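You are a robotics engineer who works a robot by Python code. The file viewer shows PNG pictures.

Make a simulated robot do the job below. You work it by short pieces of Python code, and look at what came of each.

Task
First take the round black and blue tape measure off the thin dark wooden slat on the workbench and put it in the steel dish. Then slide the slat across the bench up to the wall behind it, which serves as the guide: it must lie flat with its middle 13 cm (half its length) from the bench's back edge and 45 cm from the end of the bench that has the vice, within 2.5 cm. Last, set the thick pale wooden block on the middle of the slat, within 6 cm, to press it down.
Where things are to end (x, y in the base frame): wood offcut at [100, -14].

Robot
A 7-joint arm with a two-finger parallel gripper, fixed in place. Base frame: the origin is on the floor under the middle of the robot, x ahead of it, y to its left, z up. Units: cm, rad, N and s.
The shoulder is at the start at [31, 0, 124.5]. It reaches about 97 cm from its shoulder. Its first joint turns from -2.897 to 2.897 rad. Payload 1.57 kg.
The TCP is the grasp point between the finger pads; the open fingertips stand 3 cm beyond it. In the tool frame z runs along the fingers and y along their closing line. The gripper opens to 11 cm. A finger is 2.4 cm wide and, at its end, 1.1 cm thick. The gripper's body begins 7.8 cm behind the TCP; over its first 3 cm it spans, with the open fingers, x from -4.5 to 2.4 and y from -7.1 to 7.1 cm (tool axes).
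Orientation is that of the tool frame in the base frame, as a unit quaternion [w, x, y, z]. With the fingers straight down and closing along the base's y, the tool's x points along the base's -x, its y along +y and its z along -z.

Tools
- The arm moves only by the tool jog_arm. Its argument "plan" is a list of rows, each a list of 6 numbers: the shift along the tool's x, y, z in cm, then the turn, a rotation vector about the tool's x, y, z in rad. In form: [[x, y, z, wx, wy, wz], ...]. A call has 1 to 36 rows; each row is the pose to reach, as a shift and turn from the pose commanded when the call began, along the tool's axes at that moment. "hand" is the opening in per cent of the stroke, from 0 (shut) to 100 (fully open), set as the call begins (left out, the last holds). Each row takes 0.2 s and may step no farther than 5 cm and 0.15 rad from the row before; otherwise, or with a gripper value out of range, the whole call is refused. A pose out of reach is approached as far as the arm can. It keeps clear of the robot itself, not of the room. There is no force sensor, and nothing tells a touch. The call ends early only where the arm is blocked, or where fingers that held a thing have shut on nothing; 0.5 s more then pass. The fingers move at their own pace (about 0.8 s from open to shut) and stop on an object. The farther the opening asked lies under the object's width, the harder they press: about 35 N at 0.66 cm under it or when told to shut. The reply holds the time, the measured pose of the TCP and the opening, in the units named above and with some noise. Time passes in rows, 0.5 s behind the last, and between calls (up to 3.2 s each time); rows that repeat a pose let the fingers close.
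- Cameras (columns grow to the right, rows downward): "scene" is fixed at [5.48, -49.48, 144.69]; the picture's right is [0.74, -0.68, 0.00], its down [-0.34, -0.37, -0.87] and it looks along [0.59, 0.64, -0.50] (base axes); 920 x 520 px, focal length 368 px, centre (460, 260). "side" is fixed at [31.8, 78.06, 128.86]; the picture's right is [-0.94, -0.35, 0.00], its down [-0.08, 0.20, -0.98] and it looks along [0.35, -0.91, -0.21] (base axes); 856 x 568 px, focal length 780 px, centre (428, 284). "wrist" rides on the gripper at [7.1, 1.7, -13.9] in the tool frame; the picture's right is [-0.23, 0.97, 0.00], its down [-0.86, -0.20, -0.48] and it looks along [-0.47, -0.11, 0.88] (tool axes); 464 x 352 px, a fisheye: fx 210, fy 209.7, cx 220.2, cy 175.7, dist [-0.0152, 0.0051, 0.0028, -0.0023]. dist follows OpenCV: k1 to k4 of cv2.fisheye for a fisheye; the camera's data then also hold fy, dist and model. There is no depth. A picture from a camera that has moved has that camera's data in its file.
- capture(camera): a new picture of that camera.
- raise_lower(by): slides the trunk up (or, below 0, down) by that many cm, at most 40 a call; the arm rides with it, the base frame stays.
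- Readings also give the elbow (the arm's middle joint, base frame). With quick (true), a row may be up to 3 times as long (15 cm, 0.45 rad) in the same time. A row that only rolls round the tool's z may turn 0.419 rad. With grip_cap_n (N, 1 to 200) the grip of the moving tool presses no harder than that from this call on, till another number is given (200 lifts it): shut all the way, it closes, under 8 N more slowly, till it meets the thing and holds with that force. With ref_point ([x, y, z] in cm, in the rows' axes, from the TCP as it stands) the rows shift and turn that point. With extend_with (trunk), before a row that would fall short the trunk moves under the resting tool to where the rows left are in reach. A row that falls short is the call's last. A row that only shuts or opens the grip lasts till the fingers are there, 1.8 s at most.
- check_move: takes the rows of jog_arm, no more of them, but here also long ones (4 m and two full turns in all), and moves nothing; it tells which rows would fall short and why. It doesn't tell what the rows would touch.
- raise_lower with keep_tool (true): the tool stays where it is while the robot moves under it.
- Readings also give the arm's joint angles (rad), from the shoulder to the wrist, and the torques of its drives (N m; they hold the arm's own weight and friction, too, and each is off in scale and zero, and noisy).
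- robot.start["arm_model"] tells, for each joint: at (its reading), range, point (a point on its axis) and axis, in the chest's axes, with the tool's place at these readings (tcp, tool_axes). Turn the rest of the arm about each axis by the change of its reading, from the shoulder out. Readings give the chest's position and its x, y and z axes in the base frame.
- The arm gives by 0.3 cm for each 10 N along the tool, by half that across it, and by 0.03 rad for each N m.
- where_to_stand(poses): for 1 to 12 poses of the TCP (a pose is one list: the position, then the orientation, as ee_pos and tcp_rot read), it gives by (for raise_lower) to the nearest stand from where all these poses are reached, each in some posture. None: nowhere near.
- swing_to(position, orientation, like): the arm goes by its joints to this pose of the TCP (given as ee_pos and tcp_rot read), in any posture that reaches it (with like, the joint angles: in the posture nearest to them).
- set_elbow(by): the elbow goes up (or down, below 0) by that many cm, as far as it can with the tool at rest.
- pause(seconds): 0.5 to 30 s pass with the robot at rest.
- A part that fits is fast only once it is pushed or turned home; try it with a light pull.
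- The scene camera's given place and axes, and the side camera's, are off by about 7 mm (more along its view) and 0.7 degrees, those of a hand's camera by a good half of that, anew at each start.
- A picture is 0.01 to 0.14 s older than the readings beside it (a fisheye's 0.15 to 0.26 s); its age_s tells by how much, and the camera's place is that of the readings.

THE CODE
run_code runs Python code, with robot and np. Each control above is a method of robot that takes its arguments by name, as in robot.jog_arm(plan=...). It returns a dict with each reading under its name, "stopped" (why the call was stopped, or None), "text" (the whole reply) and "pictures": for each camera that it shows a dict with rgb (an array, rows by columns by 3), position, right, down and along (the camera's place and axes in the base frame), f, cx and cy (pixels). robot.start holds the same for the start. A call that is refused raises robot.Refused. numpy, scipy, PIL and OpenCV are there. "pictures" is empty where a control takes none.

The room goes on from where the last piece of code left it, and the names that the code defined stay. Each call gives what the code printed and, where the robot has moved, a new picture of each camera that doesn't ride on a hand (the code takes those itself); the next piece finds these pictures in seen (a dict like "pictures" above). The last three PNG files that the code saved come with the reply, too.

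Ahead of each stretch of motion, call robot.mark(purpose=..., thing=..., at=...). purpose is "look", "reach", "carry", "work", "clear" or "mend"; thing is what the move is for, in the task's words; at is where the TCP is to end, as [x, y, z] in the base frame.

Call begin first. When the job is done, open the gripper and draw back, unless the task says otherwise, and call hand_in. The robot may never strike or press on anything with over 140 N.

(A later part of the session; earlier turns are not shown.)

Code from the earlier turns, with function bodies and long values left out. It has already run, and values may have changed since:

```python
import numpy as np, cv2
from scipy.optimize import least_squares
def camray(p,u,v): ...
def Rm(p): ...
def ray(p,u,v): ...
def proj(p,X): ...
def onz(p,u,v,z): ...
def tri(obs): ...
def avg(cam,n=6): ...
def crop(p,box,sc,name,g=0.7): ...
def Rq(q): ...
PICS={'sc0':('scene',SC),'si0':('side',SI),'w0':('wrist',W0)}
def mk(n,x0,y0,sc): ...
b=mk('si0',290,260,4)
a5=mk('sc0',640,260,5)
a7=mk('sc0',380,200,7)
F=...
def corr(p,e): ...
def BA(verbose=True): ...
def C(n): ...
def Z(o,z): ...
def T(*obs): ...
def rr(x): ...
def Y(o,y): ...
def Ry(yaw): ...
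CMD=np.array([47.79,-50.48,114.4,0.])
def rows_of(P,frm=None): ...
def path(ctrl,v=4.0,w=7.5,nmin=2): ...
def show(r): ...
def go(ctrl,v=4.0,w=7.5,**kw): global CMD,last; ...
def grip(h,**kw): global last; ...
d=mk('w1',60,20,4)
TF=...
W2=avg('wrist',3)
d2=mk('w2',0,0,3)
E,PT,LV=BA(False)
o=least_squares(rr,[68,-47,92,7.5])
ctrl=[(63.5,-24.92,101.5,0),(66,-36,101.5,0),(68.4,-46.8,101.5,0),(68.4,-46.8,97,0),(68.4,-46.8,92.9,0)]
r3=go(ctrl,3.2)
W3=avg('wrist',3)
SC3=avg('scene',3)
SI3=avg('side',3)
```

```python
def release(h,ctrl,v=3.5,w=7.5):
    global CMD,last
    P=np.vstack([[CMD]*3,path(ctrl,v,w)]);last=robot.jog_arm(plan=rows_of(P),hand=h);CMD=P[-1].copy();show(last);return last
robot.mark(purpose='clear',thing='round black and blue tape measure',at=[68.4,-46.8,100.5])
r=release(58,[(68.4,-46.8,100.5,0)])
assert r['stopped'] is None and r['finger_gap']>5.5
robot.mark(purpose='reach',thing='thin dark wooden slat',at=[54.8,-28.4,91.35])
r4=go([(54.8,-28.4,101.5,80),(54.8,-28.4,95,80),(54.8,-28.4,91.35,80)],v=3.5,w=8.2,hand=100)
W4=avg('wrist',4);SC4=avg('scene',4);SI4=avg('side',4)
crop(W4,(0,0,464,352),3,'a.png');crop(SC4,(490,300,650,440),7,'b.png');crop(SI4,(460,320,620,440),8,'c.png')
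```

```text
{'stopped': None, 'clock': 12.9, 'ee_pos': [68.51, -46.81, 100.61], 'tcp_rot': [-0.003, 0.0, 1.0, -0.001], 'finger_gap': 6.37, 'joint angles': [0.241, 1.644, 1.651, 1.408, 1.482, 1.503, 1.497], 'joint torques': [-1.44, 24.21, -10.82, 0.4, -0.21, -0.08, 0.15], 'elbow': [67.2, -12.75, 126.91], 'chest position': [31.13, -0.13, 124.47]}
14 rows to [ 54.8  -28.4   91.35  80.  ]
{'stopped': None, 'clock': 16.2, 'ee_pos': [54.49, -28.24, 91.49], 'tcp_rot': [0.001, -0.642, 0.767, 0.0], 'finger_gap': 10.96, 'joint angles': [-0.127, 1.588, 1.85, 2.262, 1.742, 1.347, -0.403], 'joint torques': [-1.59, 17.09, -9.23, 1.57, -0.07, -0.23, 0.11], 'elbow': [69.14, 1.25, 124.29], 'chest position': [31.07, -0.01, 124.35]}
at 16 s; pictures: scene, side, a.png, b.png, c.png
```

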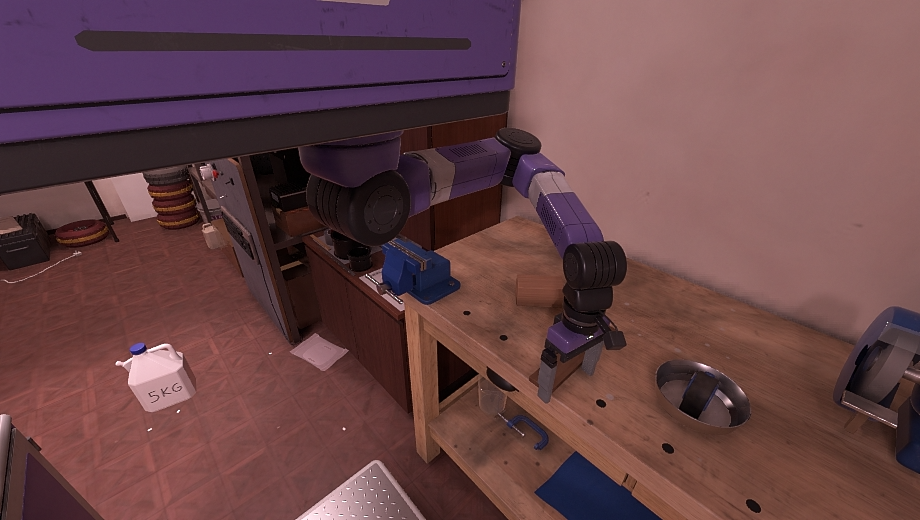

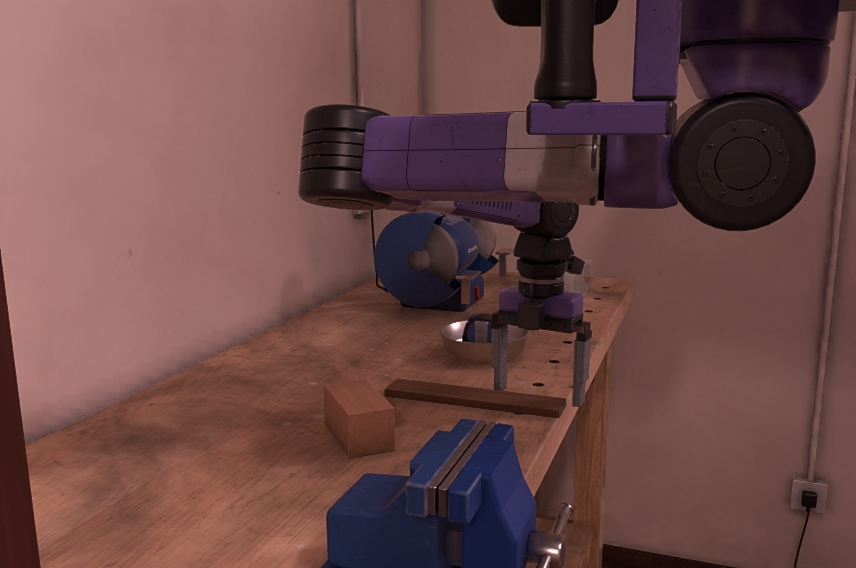

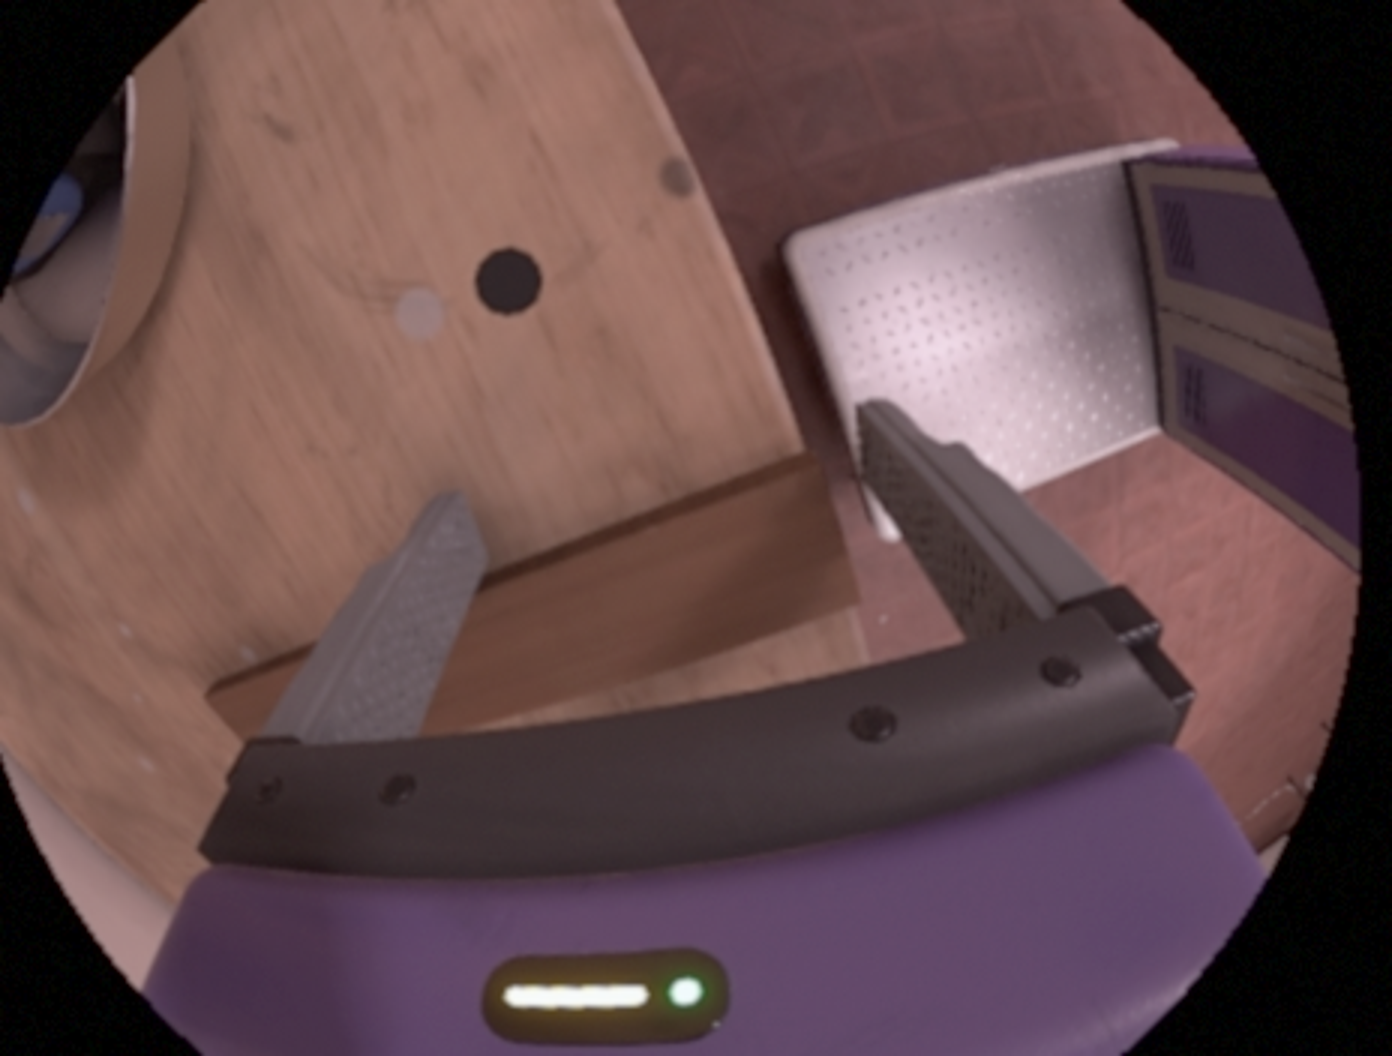

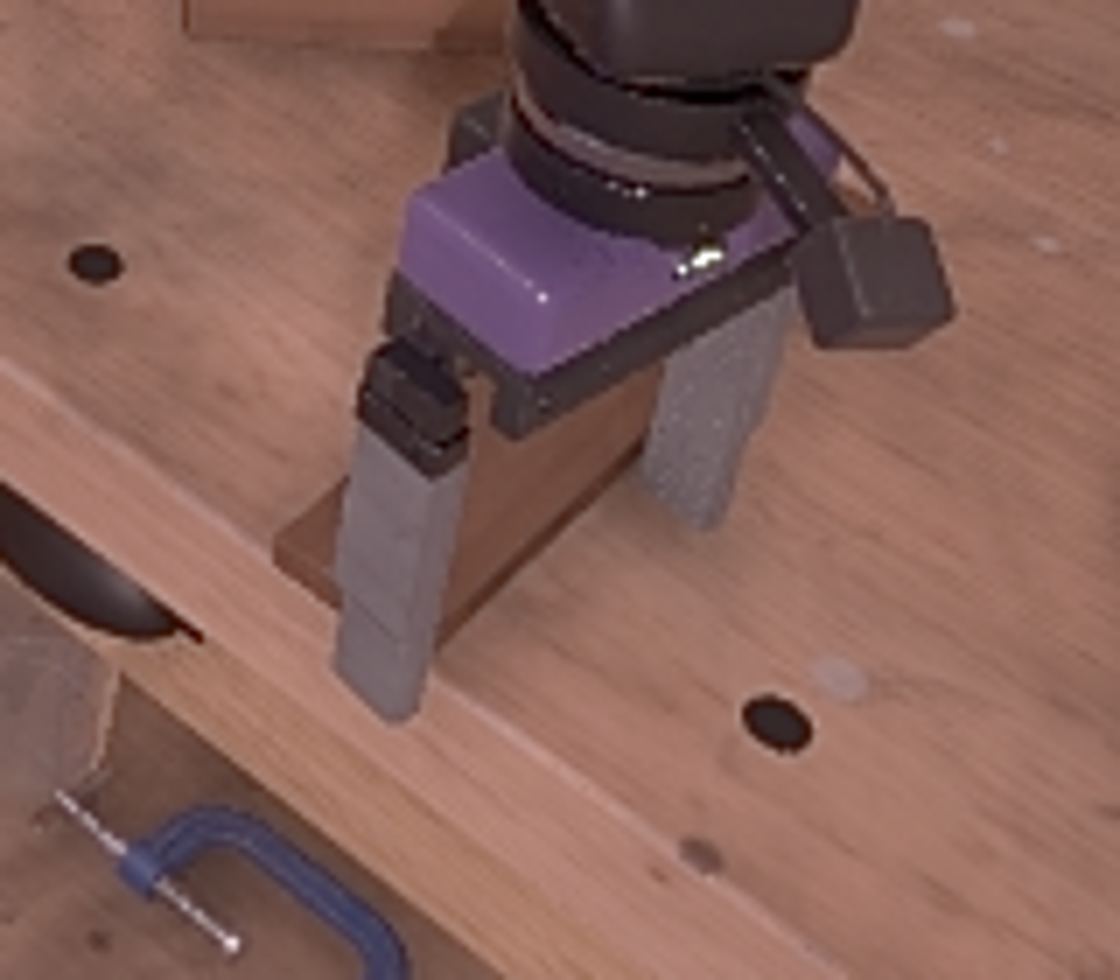

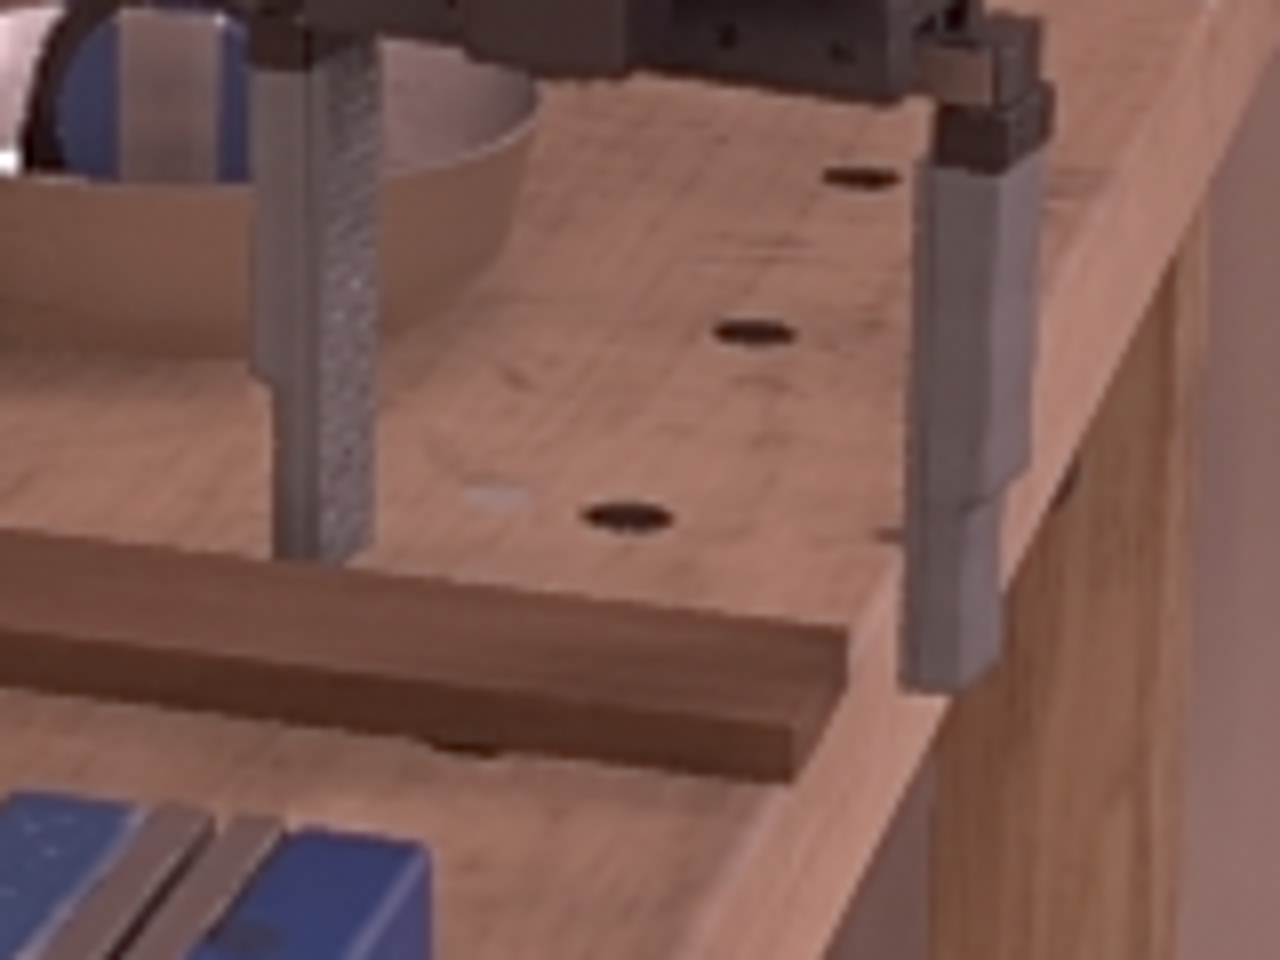

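```python
PICS.update(w3=('wrist',W3),sc3=('scene',SC3),w4=('wrist',W4),sc4=('scene',SC4),si4=('side',SI4))
d3=mk('w3',0,0,3);d4=mk('w4',0,0,3);e3=mk('sc3',630,310,7);e4=mk('sc4',490,300,7);f4=mk('si4',460,320,8)
for k,o in [('h5',d3(556,63)),('h6',d3(216,212)),('h7',d3(41,341)),('spot2',d3(967,93)),('sFR',d3(1167,557)),('sFL',d3(1238,535)),('h4',d4(508,281)),('spot2',d4(420,313)),('spot',d4(678,178)),('sNR',d4(821,462)),('sNL',d4(860,600)),('spot10',d4(248,653))]: F[k][1].append(o)
TF+=[(lambda g,gap:(g[3],g[5],g[4]),r3,[e3(394,230)]),(lambda g,gap:(g[3],g[6],g[4]),r3,[e3(485,274)]),(lambda g,gap:(g[3],-g[6],g[4]),r3,[e3(729,391)]),(lambda g,gap:(g[3],-g[5],g[4]),r3,[e3(839,443)]),
(lambda g,gap:(-g[0],gap/2+g[1],g[2]),r4,[f4(901,687)]),(lambda g,gap:(-g[0],gap/2+g[1]+1.1,g[2]),r4,[f4(958,697),e4(333,669)]),(lambda g,gap:(g[0],gap/2+g[1]+1.1,g[2]),r4,[f4(1000,660),e4(394,726)]),
(lambda g,gap:(g[0],-gap/2-g[1],g[2]),r4,[f4(372,543),e4(703,535)])]
E,PT,LV=BA(False)
for k in ['sFL','sFR','sNL','sNR','k1','k2','k3','k4']: print(k,PT[k])
print('finger tips',T(f4(958,697),e4(333,669)),T(f4(1000,660),e4(394,726)),T(f4(372,543),e4(703,535)))
zb=LV[0]
print('back corner',Z(a7(958,113),zb),'end',Z(a7(380,352),zb),Z(a7(840,160),zb),'back',Z(a7(1530,340),zb),Z(a5(5,20),zb),Z(a5(275,128),zb), Z(('si0',30,443),zb),Z(b(0,240),zb),Z(b(330,82),zb))
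crop(SI4,(20,330,260,460),6,'a.png');crop(SC4,(620,240,860,360),6,'b.png')
```

```text
E [[ 0.31 -0.73 -0.68]
 [ 0.32 -0.07  0.56]
 [-0.09 -0.39  1.11]] [[-0.75  0.63 -0.22]
 [ 0.01  0.09  0.48]
 [ 0.16  0.33 -0.08]] g [ 1.14  0.1   2.95  2.35 -8.72  4.62  2.54] levels [87.92 89.05 93.64] [0.18 0.18 0.18 0.08 0.11 0.19] cost 70.49491200170301
sFL [ 76.35 -22.47  89.06]
sFR [ 76.31 -27.34  89.04]
sNL [ 50.47 -22.51  89.04]
sNR [ 50.43 -27.41  89.06]
k1 [71.79 -1.33 93.64]
k2 [67.51 -5.23 93.64]
k3 [ 75.37 -13.52  93.64]
k4 [79.55 -9.85 93.65]
finger tips (array([ 48.3 , -26.12,  88.56]), [0.03, 0.03]) (array([ 47.97, -28.31,  88.53]), [0.08, 0.08]) (array([ 59.95, -30.43,  88.5 ]), [0.01, 0.01])
back corner [111.33  30.59  87.92] end [70.42 31.06 87.92] [101.86  30.85  87.92] back [110.97  -4.02  87.92] [111.64 -17.73  87.92] [111.32 -33.05  87.92] [112.56   8.09  87.92] [112.26 -56.33  87.92] [112.31 -96.75  87.92]
at 16 s; pictures: a.png, b.png
```

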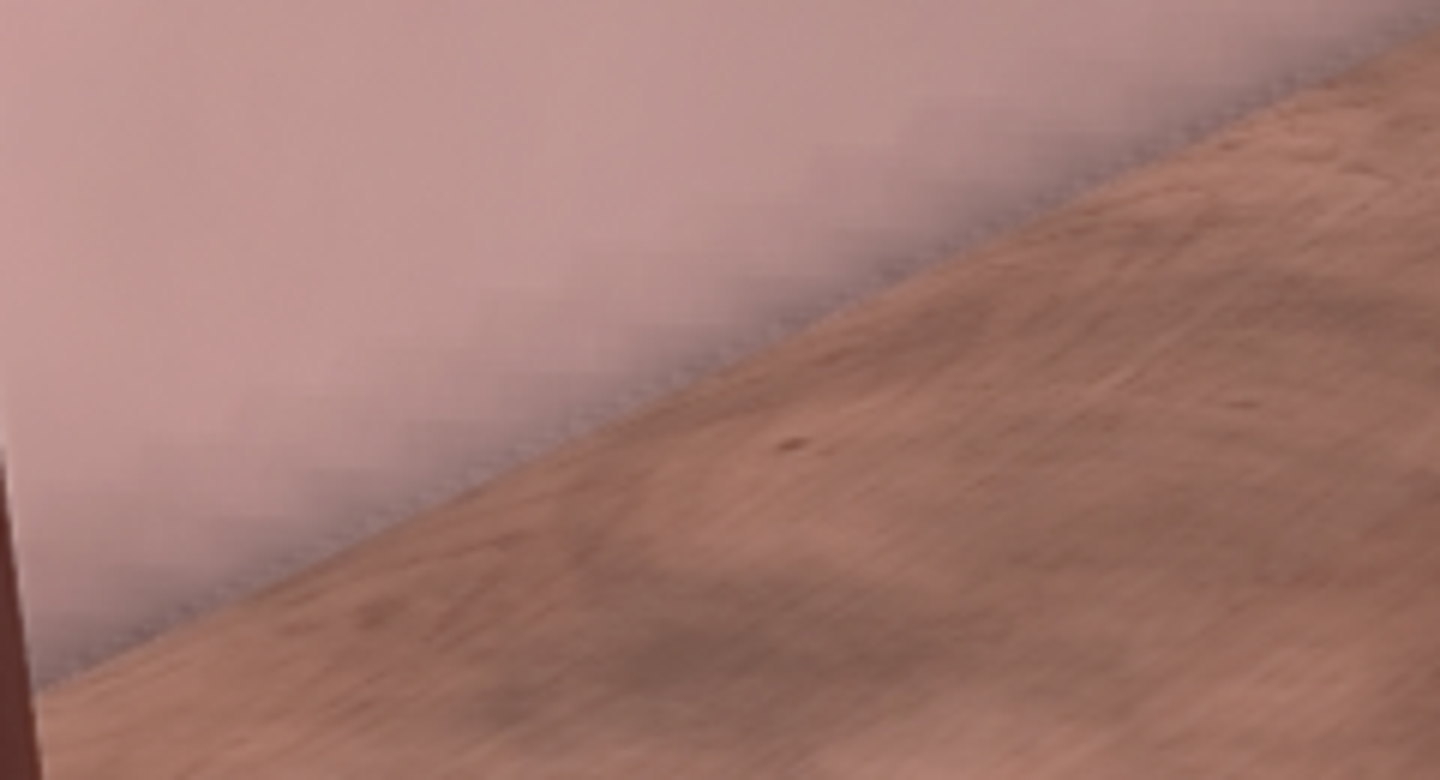

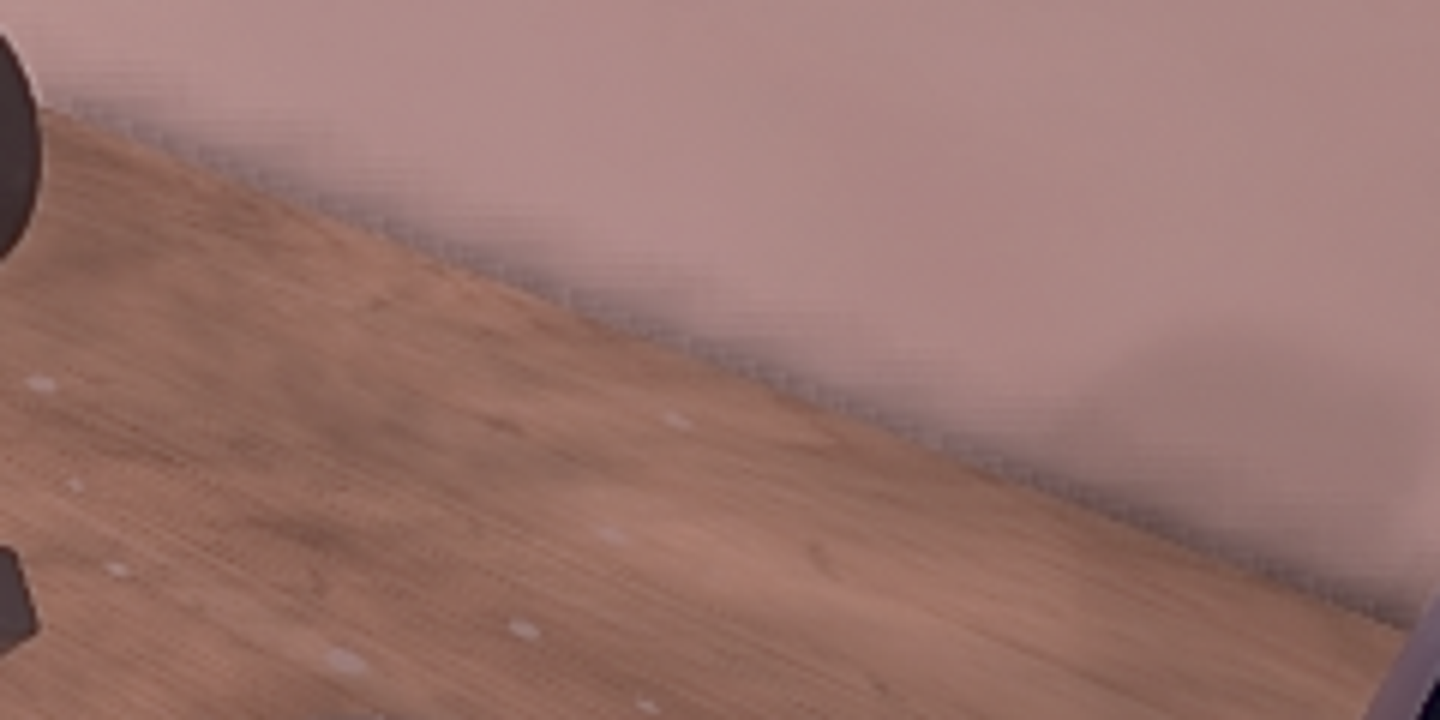

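```python
g4=mk('si4',20,330,6);h4=mk('sc4',620,240,6)
print([Z(o,zb) for o in [g4(40,692),g4(700,385),g4(1430,30),h4(50,107),h4(700,360),h4(1400,630)]])
robot.mark(purpose='work',thing='thin dark wooden slat',at=[91.7,-16.6,91.3])
r5=go([(55.7,-27.55,91.28,80),(58,-27.05,91.28,80),(70,-24.6,91.28,80),(76,-22.6,91.28,80)],v=1.7)
W5=avg('wrist',3);SC5=avg('scene',3);SI5=avg('side',3)
crop(W5,(0,0,464,352),3,'a.png');crop(SC5,(500,240,720,400),6,'b.png');crop(SI5,(220,310,500,470),5,'c.png')
```

```text
[array([112.37,   8.79,  87.92]), array([111.98, -10.96,  87.92]), array([112.31, -44.7 ,  87.92]), array([112.39, -13.39,  87.92]), array([112.25, -42.87,  87.92]), array([112.32, -65.57,  87.92])]
16 rows to [ 76.   -22.6   91.28  80.  ]
{'stopped': None, 'clock': 19.9, 'ee_pos': [75.77, -22.55, 91.29], 'tcp_rot': [0.0, -0.642, 0.767, 0.0], 'finger_gap': 10.96, 'joint angles': [-0.34, 1.613, 1.845, 1.796, 1.592, 1.295, 0.293], 'joint torques': [-1.0, 20.78, -10.58, 0.62, -0.07, -0.13, 0.11], 'elbow': [68.41, 9.14, 125.02], 'chest position': [31.08, 0.01, 124.35]}
at 20 s; pictures: scene, side, a.png, b.png, c.png
```

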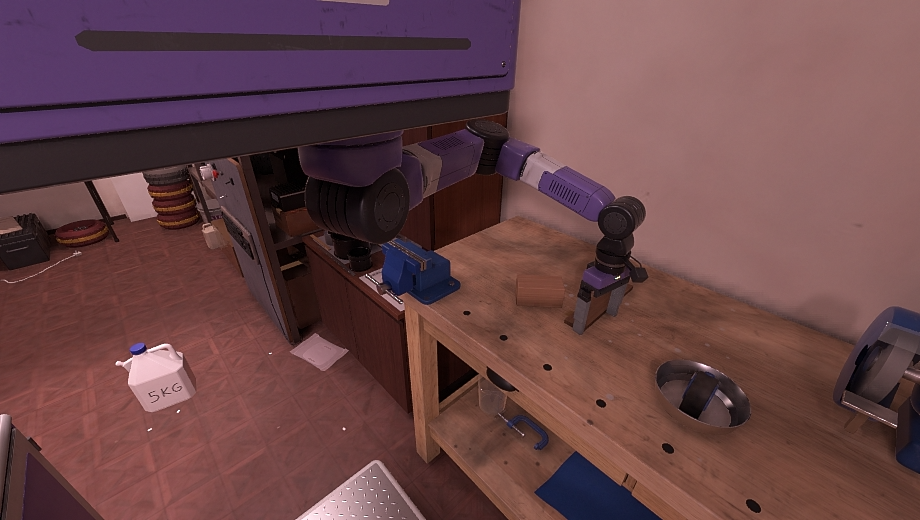

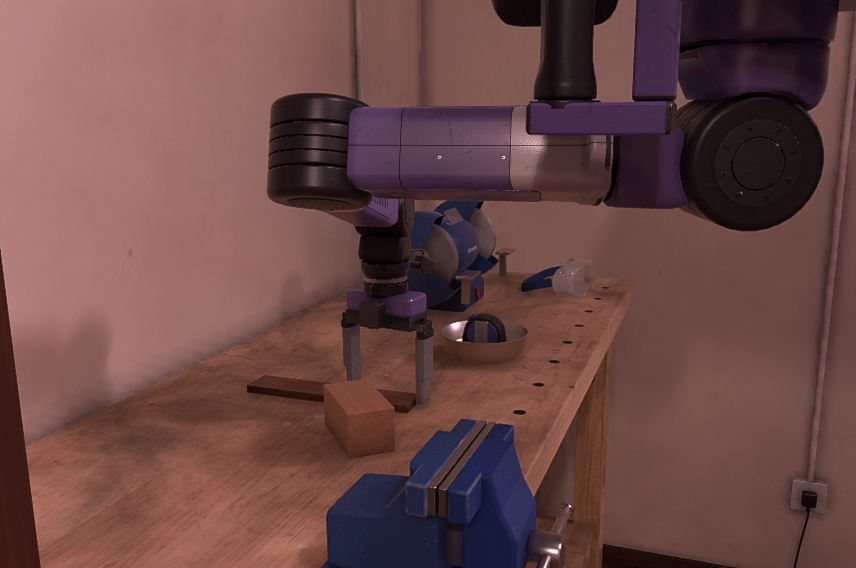

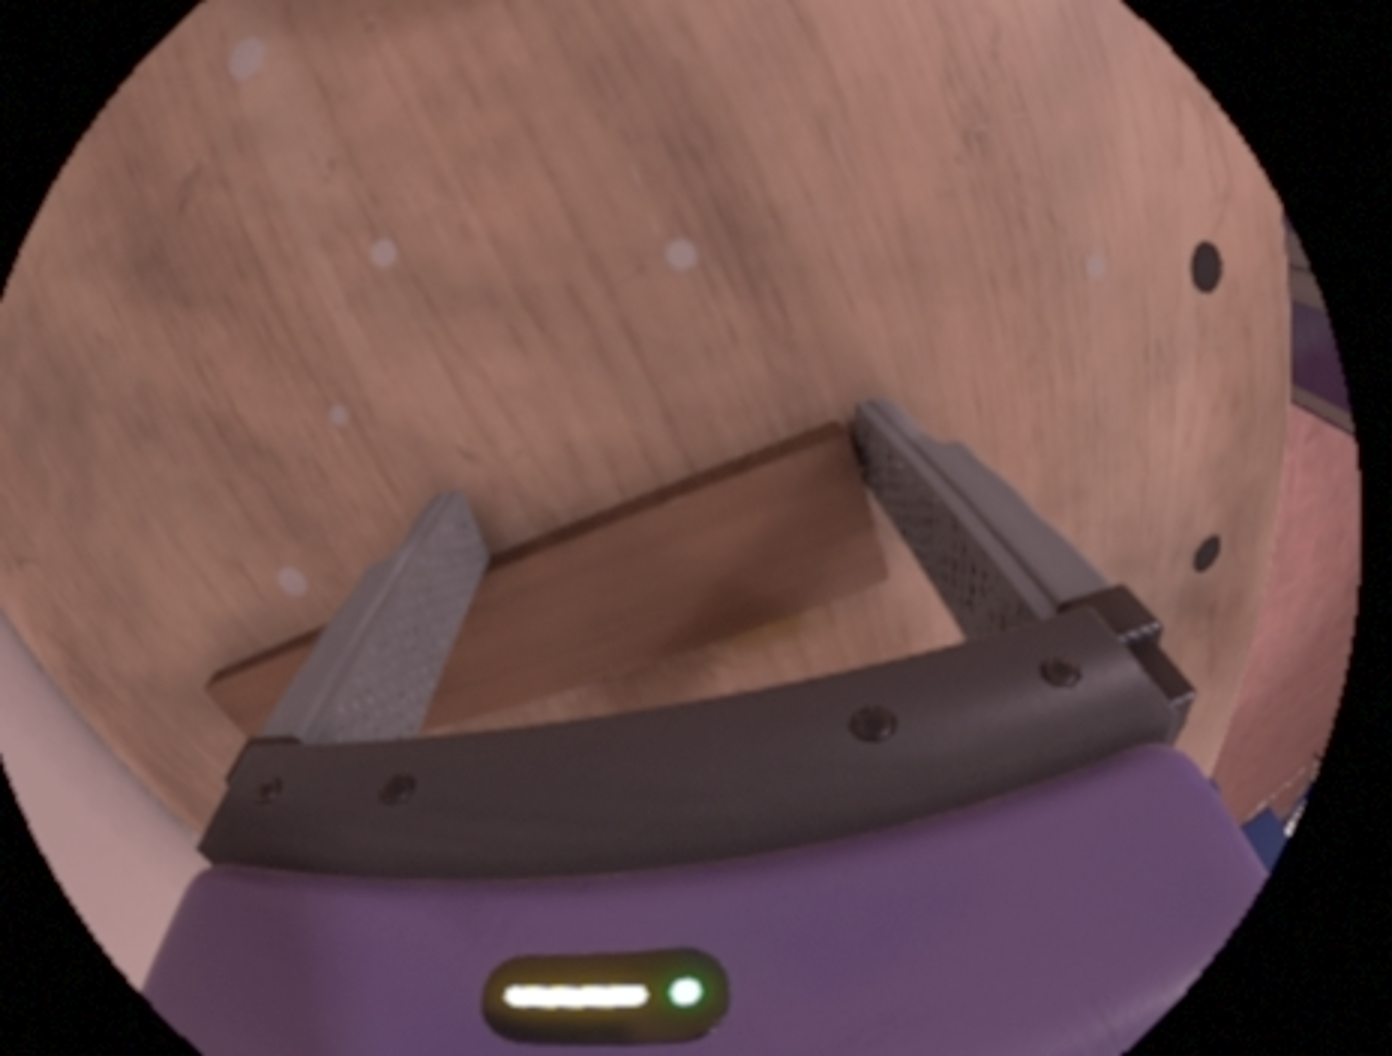

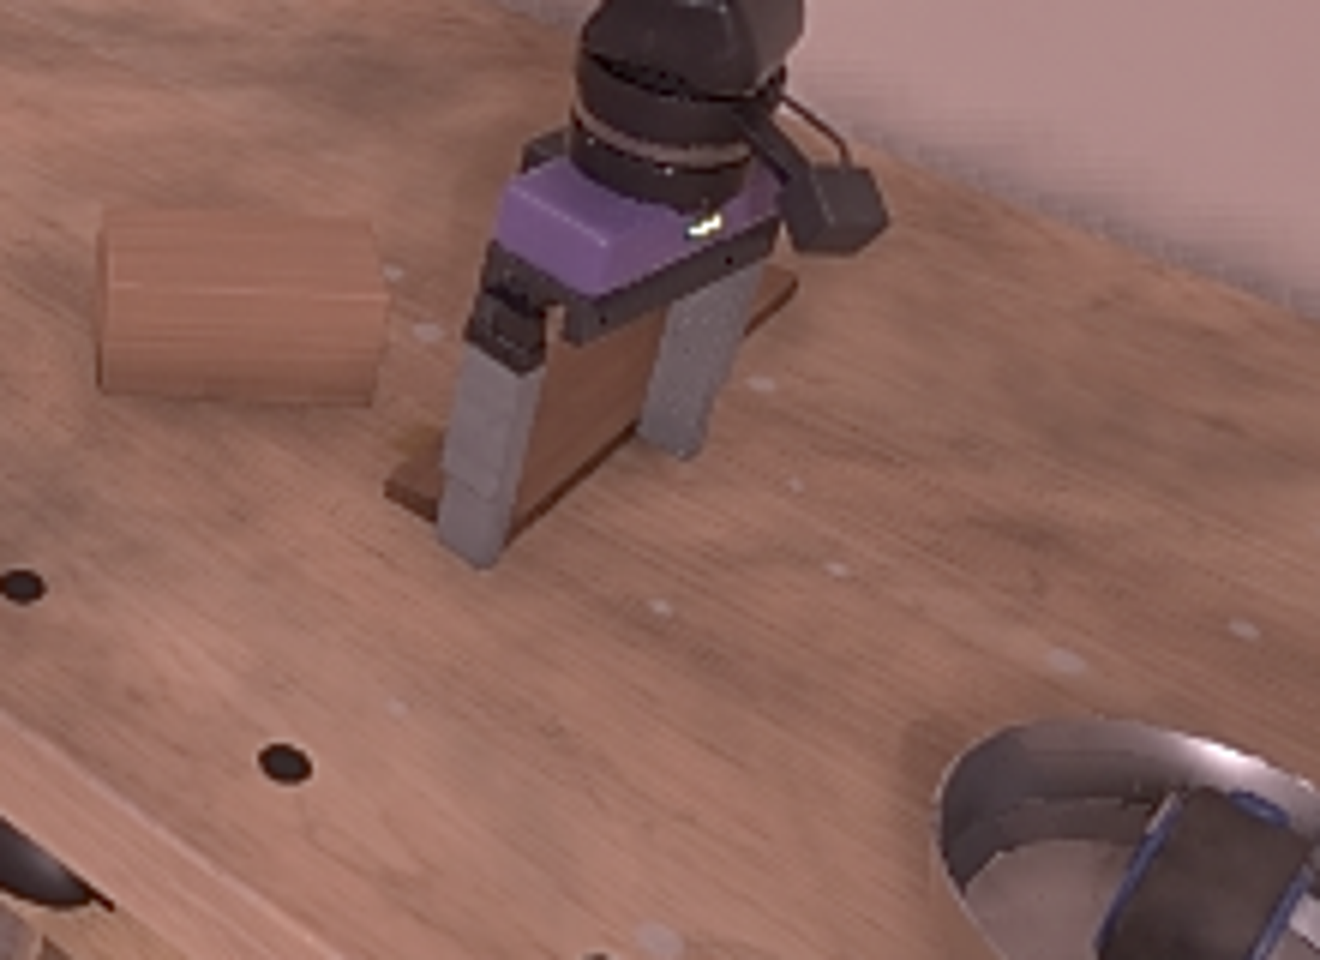

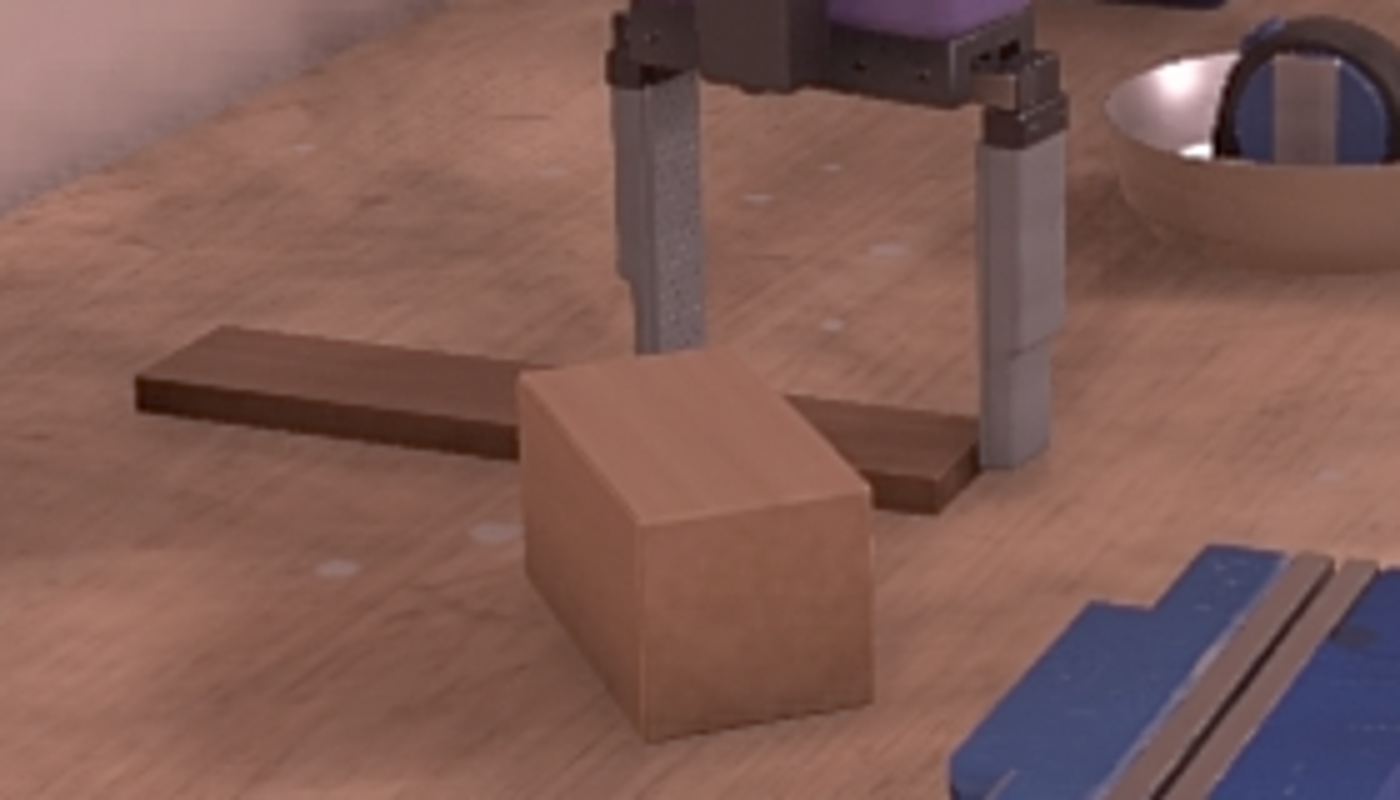

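```python
PICS.update(w5=('wrist',W5),sc5=('scene',SC5),si5=('side',SI5))
d5=mk('w5',0,0,3);e5=mk('sc5',500,240,6);f5=mk('si5',220,310,5)
for k,o in [('spot10',d5(681,255)),('spot8',d5(384,254)),('spot5',d5(339,416)),('spot4',d5(292,581)),('h2',d5(1207,553))]: F[k][1].append(o)
F['h3']=('b',[d5(1207,267),e5(285,763)])
F['5FR']=('s',[d5(207,688),e5(799,277),f5(222,324)]);F['5NL']=('s',[d5(889,576),e5(385,481),f5(937,478)])
E,PT,LV=BA(False);zb,zs=LV[:2]
print('FR',PT['5FR'],'NL',PT['5NL'],'FL',Z(f5(136,376),zs),'NR',Z(d5(849,430),zs))
print([Z(o,zb) for o in [g4(40,692),g4(700,385),g4(1430,30),h4(50,107),h4(700,360),h4(1400,630),d5(3,610),d5(100,740),d5(200,838)]])
```

```text
E [[ 0.27 -0.79 -0.63]
 [ 0.22 -0.    0.84]
 [-0.09 -0.37  1.12]] [[-0.79  0.7  -0.19]
 [ 0.03  0.16  0.47]
 [ 0.17  0.26 -0.06]] g [ 1.13  0.1   2.95  2.33 -8.72  4.62  2.54] levels [87.92 89.05 93.64] [0.18 0.18 0.18 0.08 0.11 0.19] cost 79.94580362795777
FR [ 96.53 -22.11  89.05] NL [ 70.65 -17.5   89.04] FL [ 96.53 -17.28  89.05] NR [ 70.64 -22.45  89.05]
[array([112.24,   8.67,  87.92]), array([111.85, -11.05,  87.92]), array([112.17, -44.75,  87.92]), array([112.36, -13.52,  87.92]), array([112.2 , -42.98,  87.92]), array([112.26, -65.67,  87.92]), array([112.39, -30.74,  87.92]), array([112.92, -20.98,  87.92]), array([112.67, -11.82,  87.92])]
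at 20 s; pictures: none, as the robot has not moved
```

```python
robot.mark(purpose='work',thing='thin dark wooden slat',at=[91.85,-16.7,91.3])
r6=go([(81,-21.0,91.3,79.9),(91.85,-16.7,91.33,79.6)],v=1.5)
W6=avg('wrist',5);SC6=avg('scene',5);SI6=avg('side',5)
crop(W6,(0,120,200,300),7,'a.png');crop(SC6,(570,220,690,320),10,'b.png');crop(SI6,(60,330,340,450),5,'c.png')
```

```text
14 rows to [ 91.85 -16.7   91.33  79.6 ]
{'stopped': None, 'clock': 23.0, 'ee_pos': [91.85, -16.65, 91.42], 'tcp_rot': [-0.003, -0.639, 0.769, 0.002], 'finger_gap': 10.96, 'joint angles': [-0.286, 1.566, 1.815, 1.21, 1.484, 1.342, 0.841], 'joint torques': [-1.58, 25.73, -9.51, 0.11, -0.07, -0.24, 0.14], 'elbow': [68.6, 7.15, 123.62], 'chest position': [31.09, 0.01, 124.34]}
at 23 s; pictures: scene, side, a.png, b.png, c.png
```

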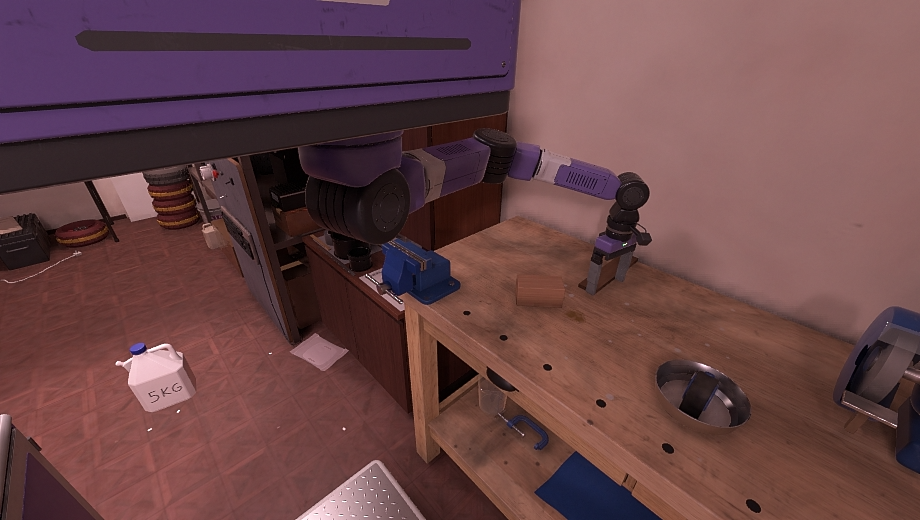

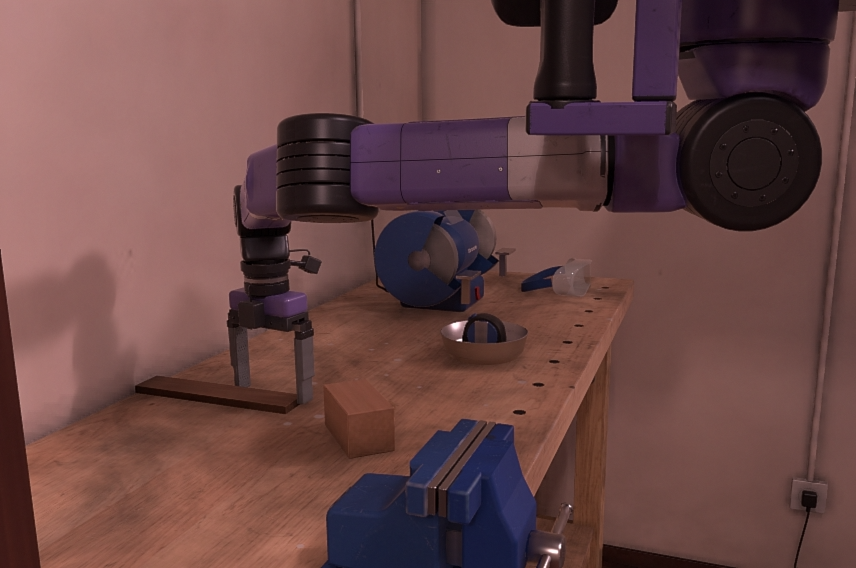

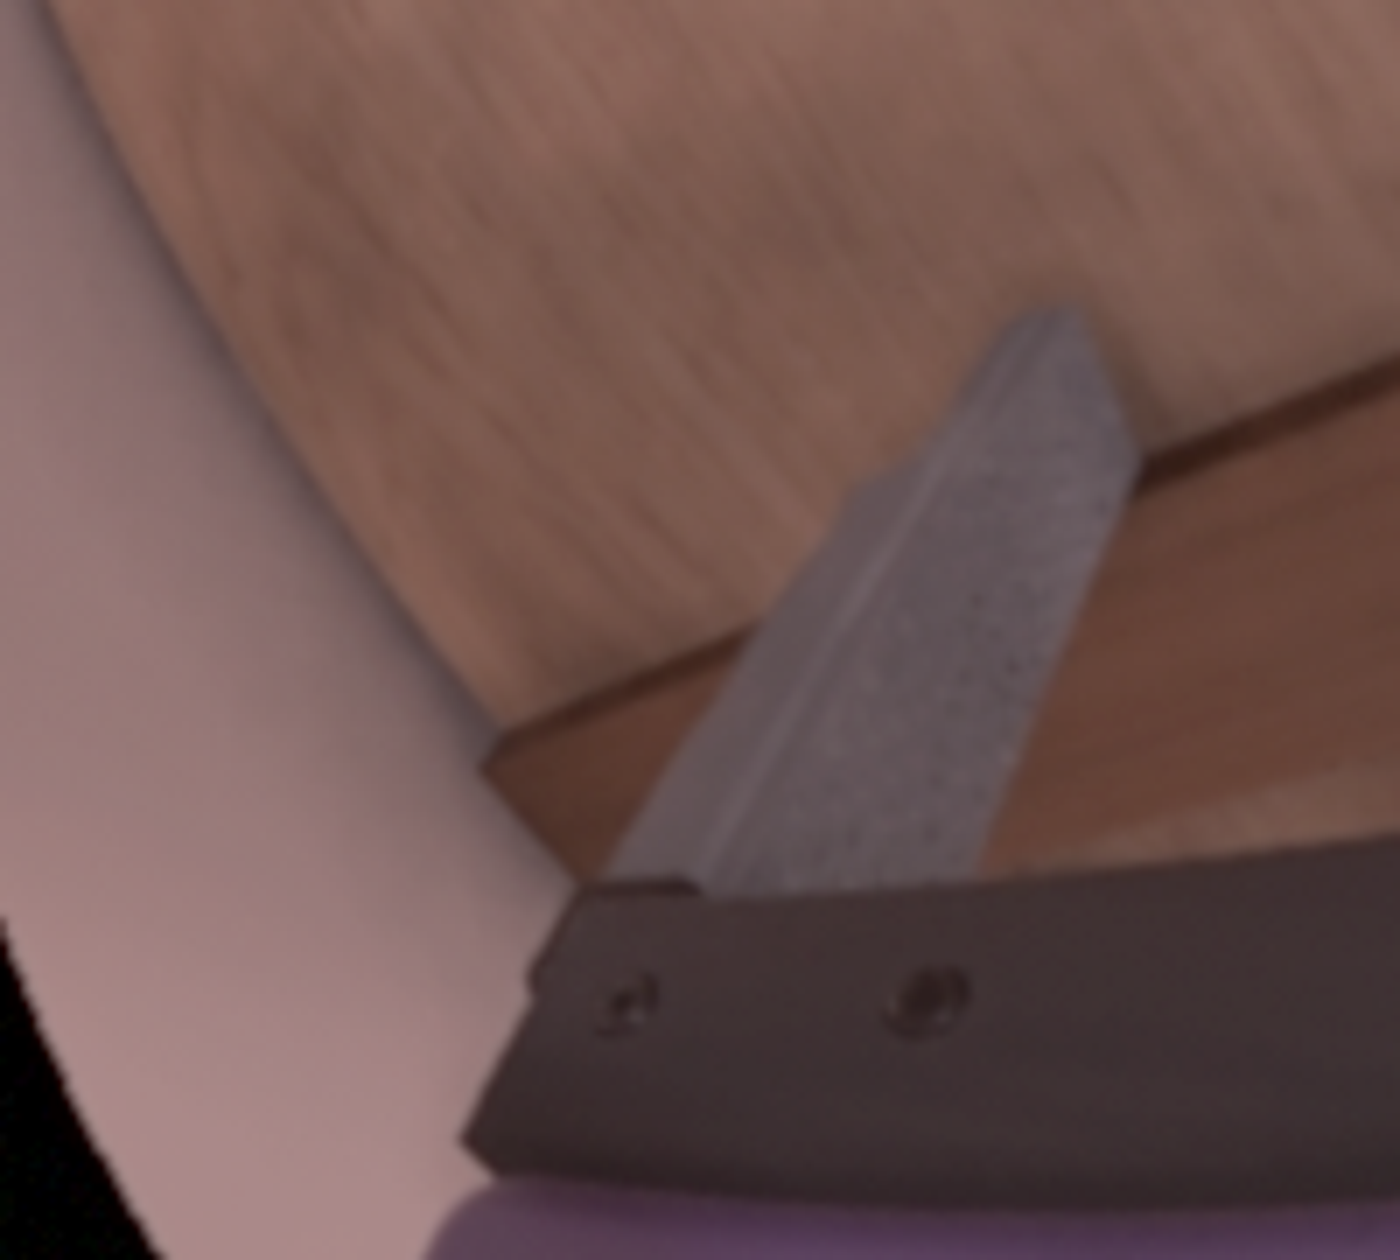

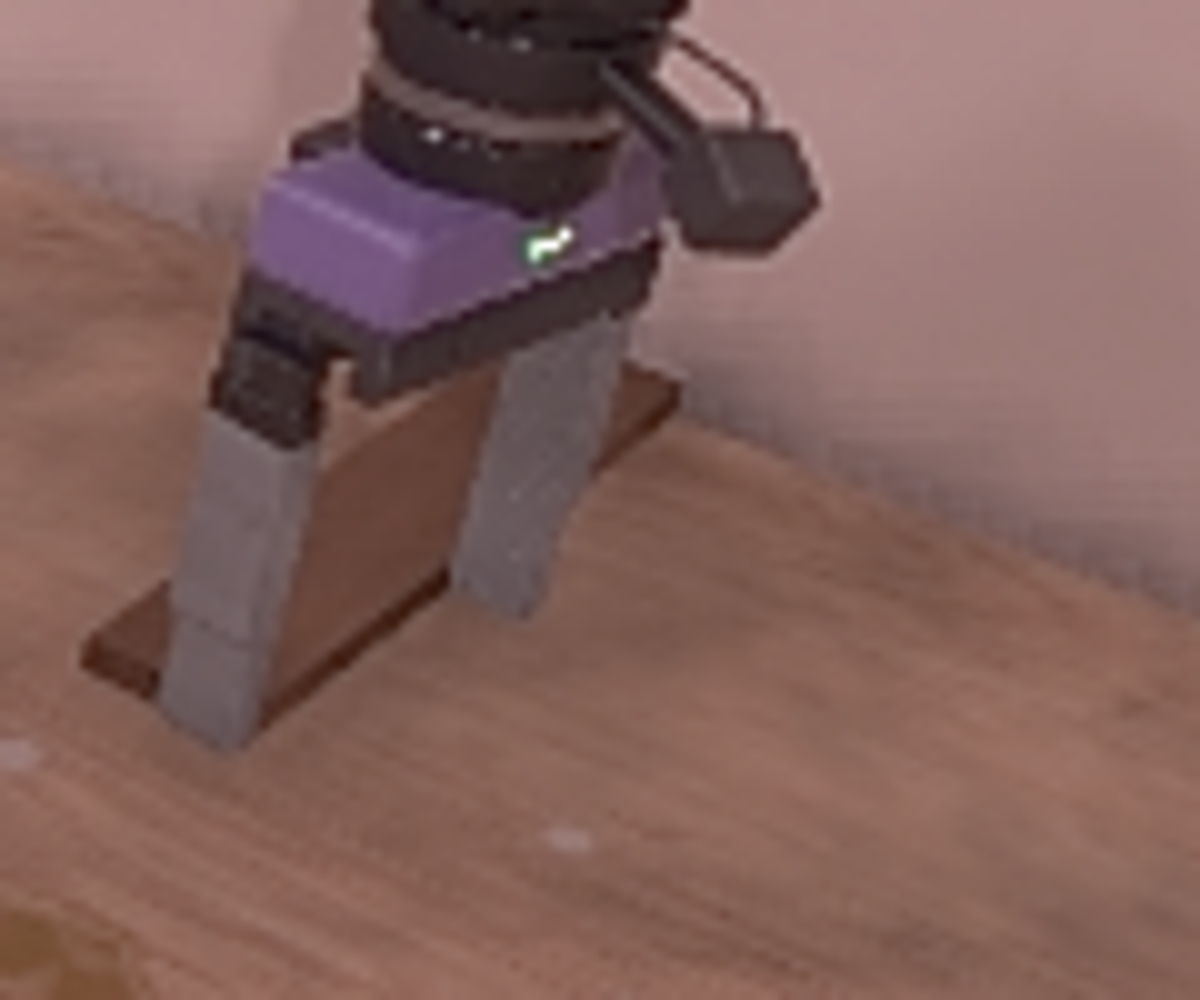

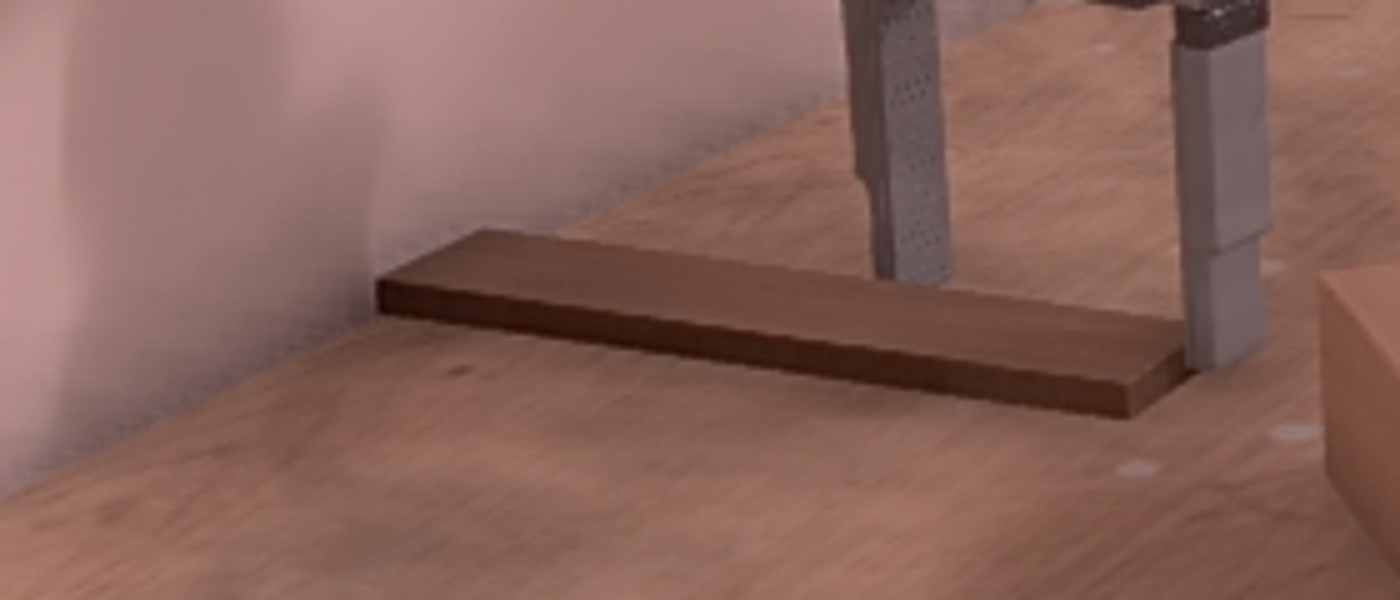

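```python
PICS.update(w6=('wrist',W6),sc6=('scene',SC6),si6=('side',SI6))
d6=mk('w6',0,120,7);e6=mk('sc6',570,220,10);f6=mk('si6',60,330,5)
print('FR',T(d6(478,768),e6(684,383),f6(482,229)),'NL',T(e6(82,645),f6(1130,385)),'FL',Z(f6(376,279),zs))
robot.mark(purpose='work',thing='thin dark wooden slat',at=[92.2,-16.65,91.33])
r7=go([(92.2,-16.65,91.33,79.6)],v=1)
SI7=avg('side',5);crop(SI7,(60,330,340,450),5,'c.png')
```

```text
FR (array([112.52, -16.35,  89.08]), [0.21, 0.13, 0.08]) NL (array([ 86.39, -11.5 ,  88.92]), [0.11, 0.11]) FL [112.34 -11.45  89.05]
2 rows to [ 92.2  -16.65  91.33  79.6 ]
{'stopped': None, 'clock': 23.6, 'ee_pos': [92.03, -16.57, 91.35], 'tcp_rot': [-0.003, -0.639, 0.769, 0.002], 'finger_gap': 10.96, 'joint angles': [-0.281, 1.562, 1.815, 1.194, 1.484, 1.342, 0.853], 'joint torques': [-1.05, 25.4, -9.48, 0.35, -0.08, -0.24, 0.11], 'elbow': [68.47, 6.82, 123.35], 'chest position': [31.09, 0.01, 124.34]}
at 24 s; pictures: scene, side, c.png
```

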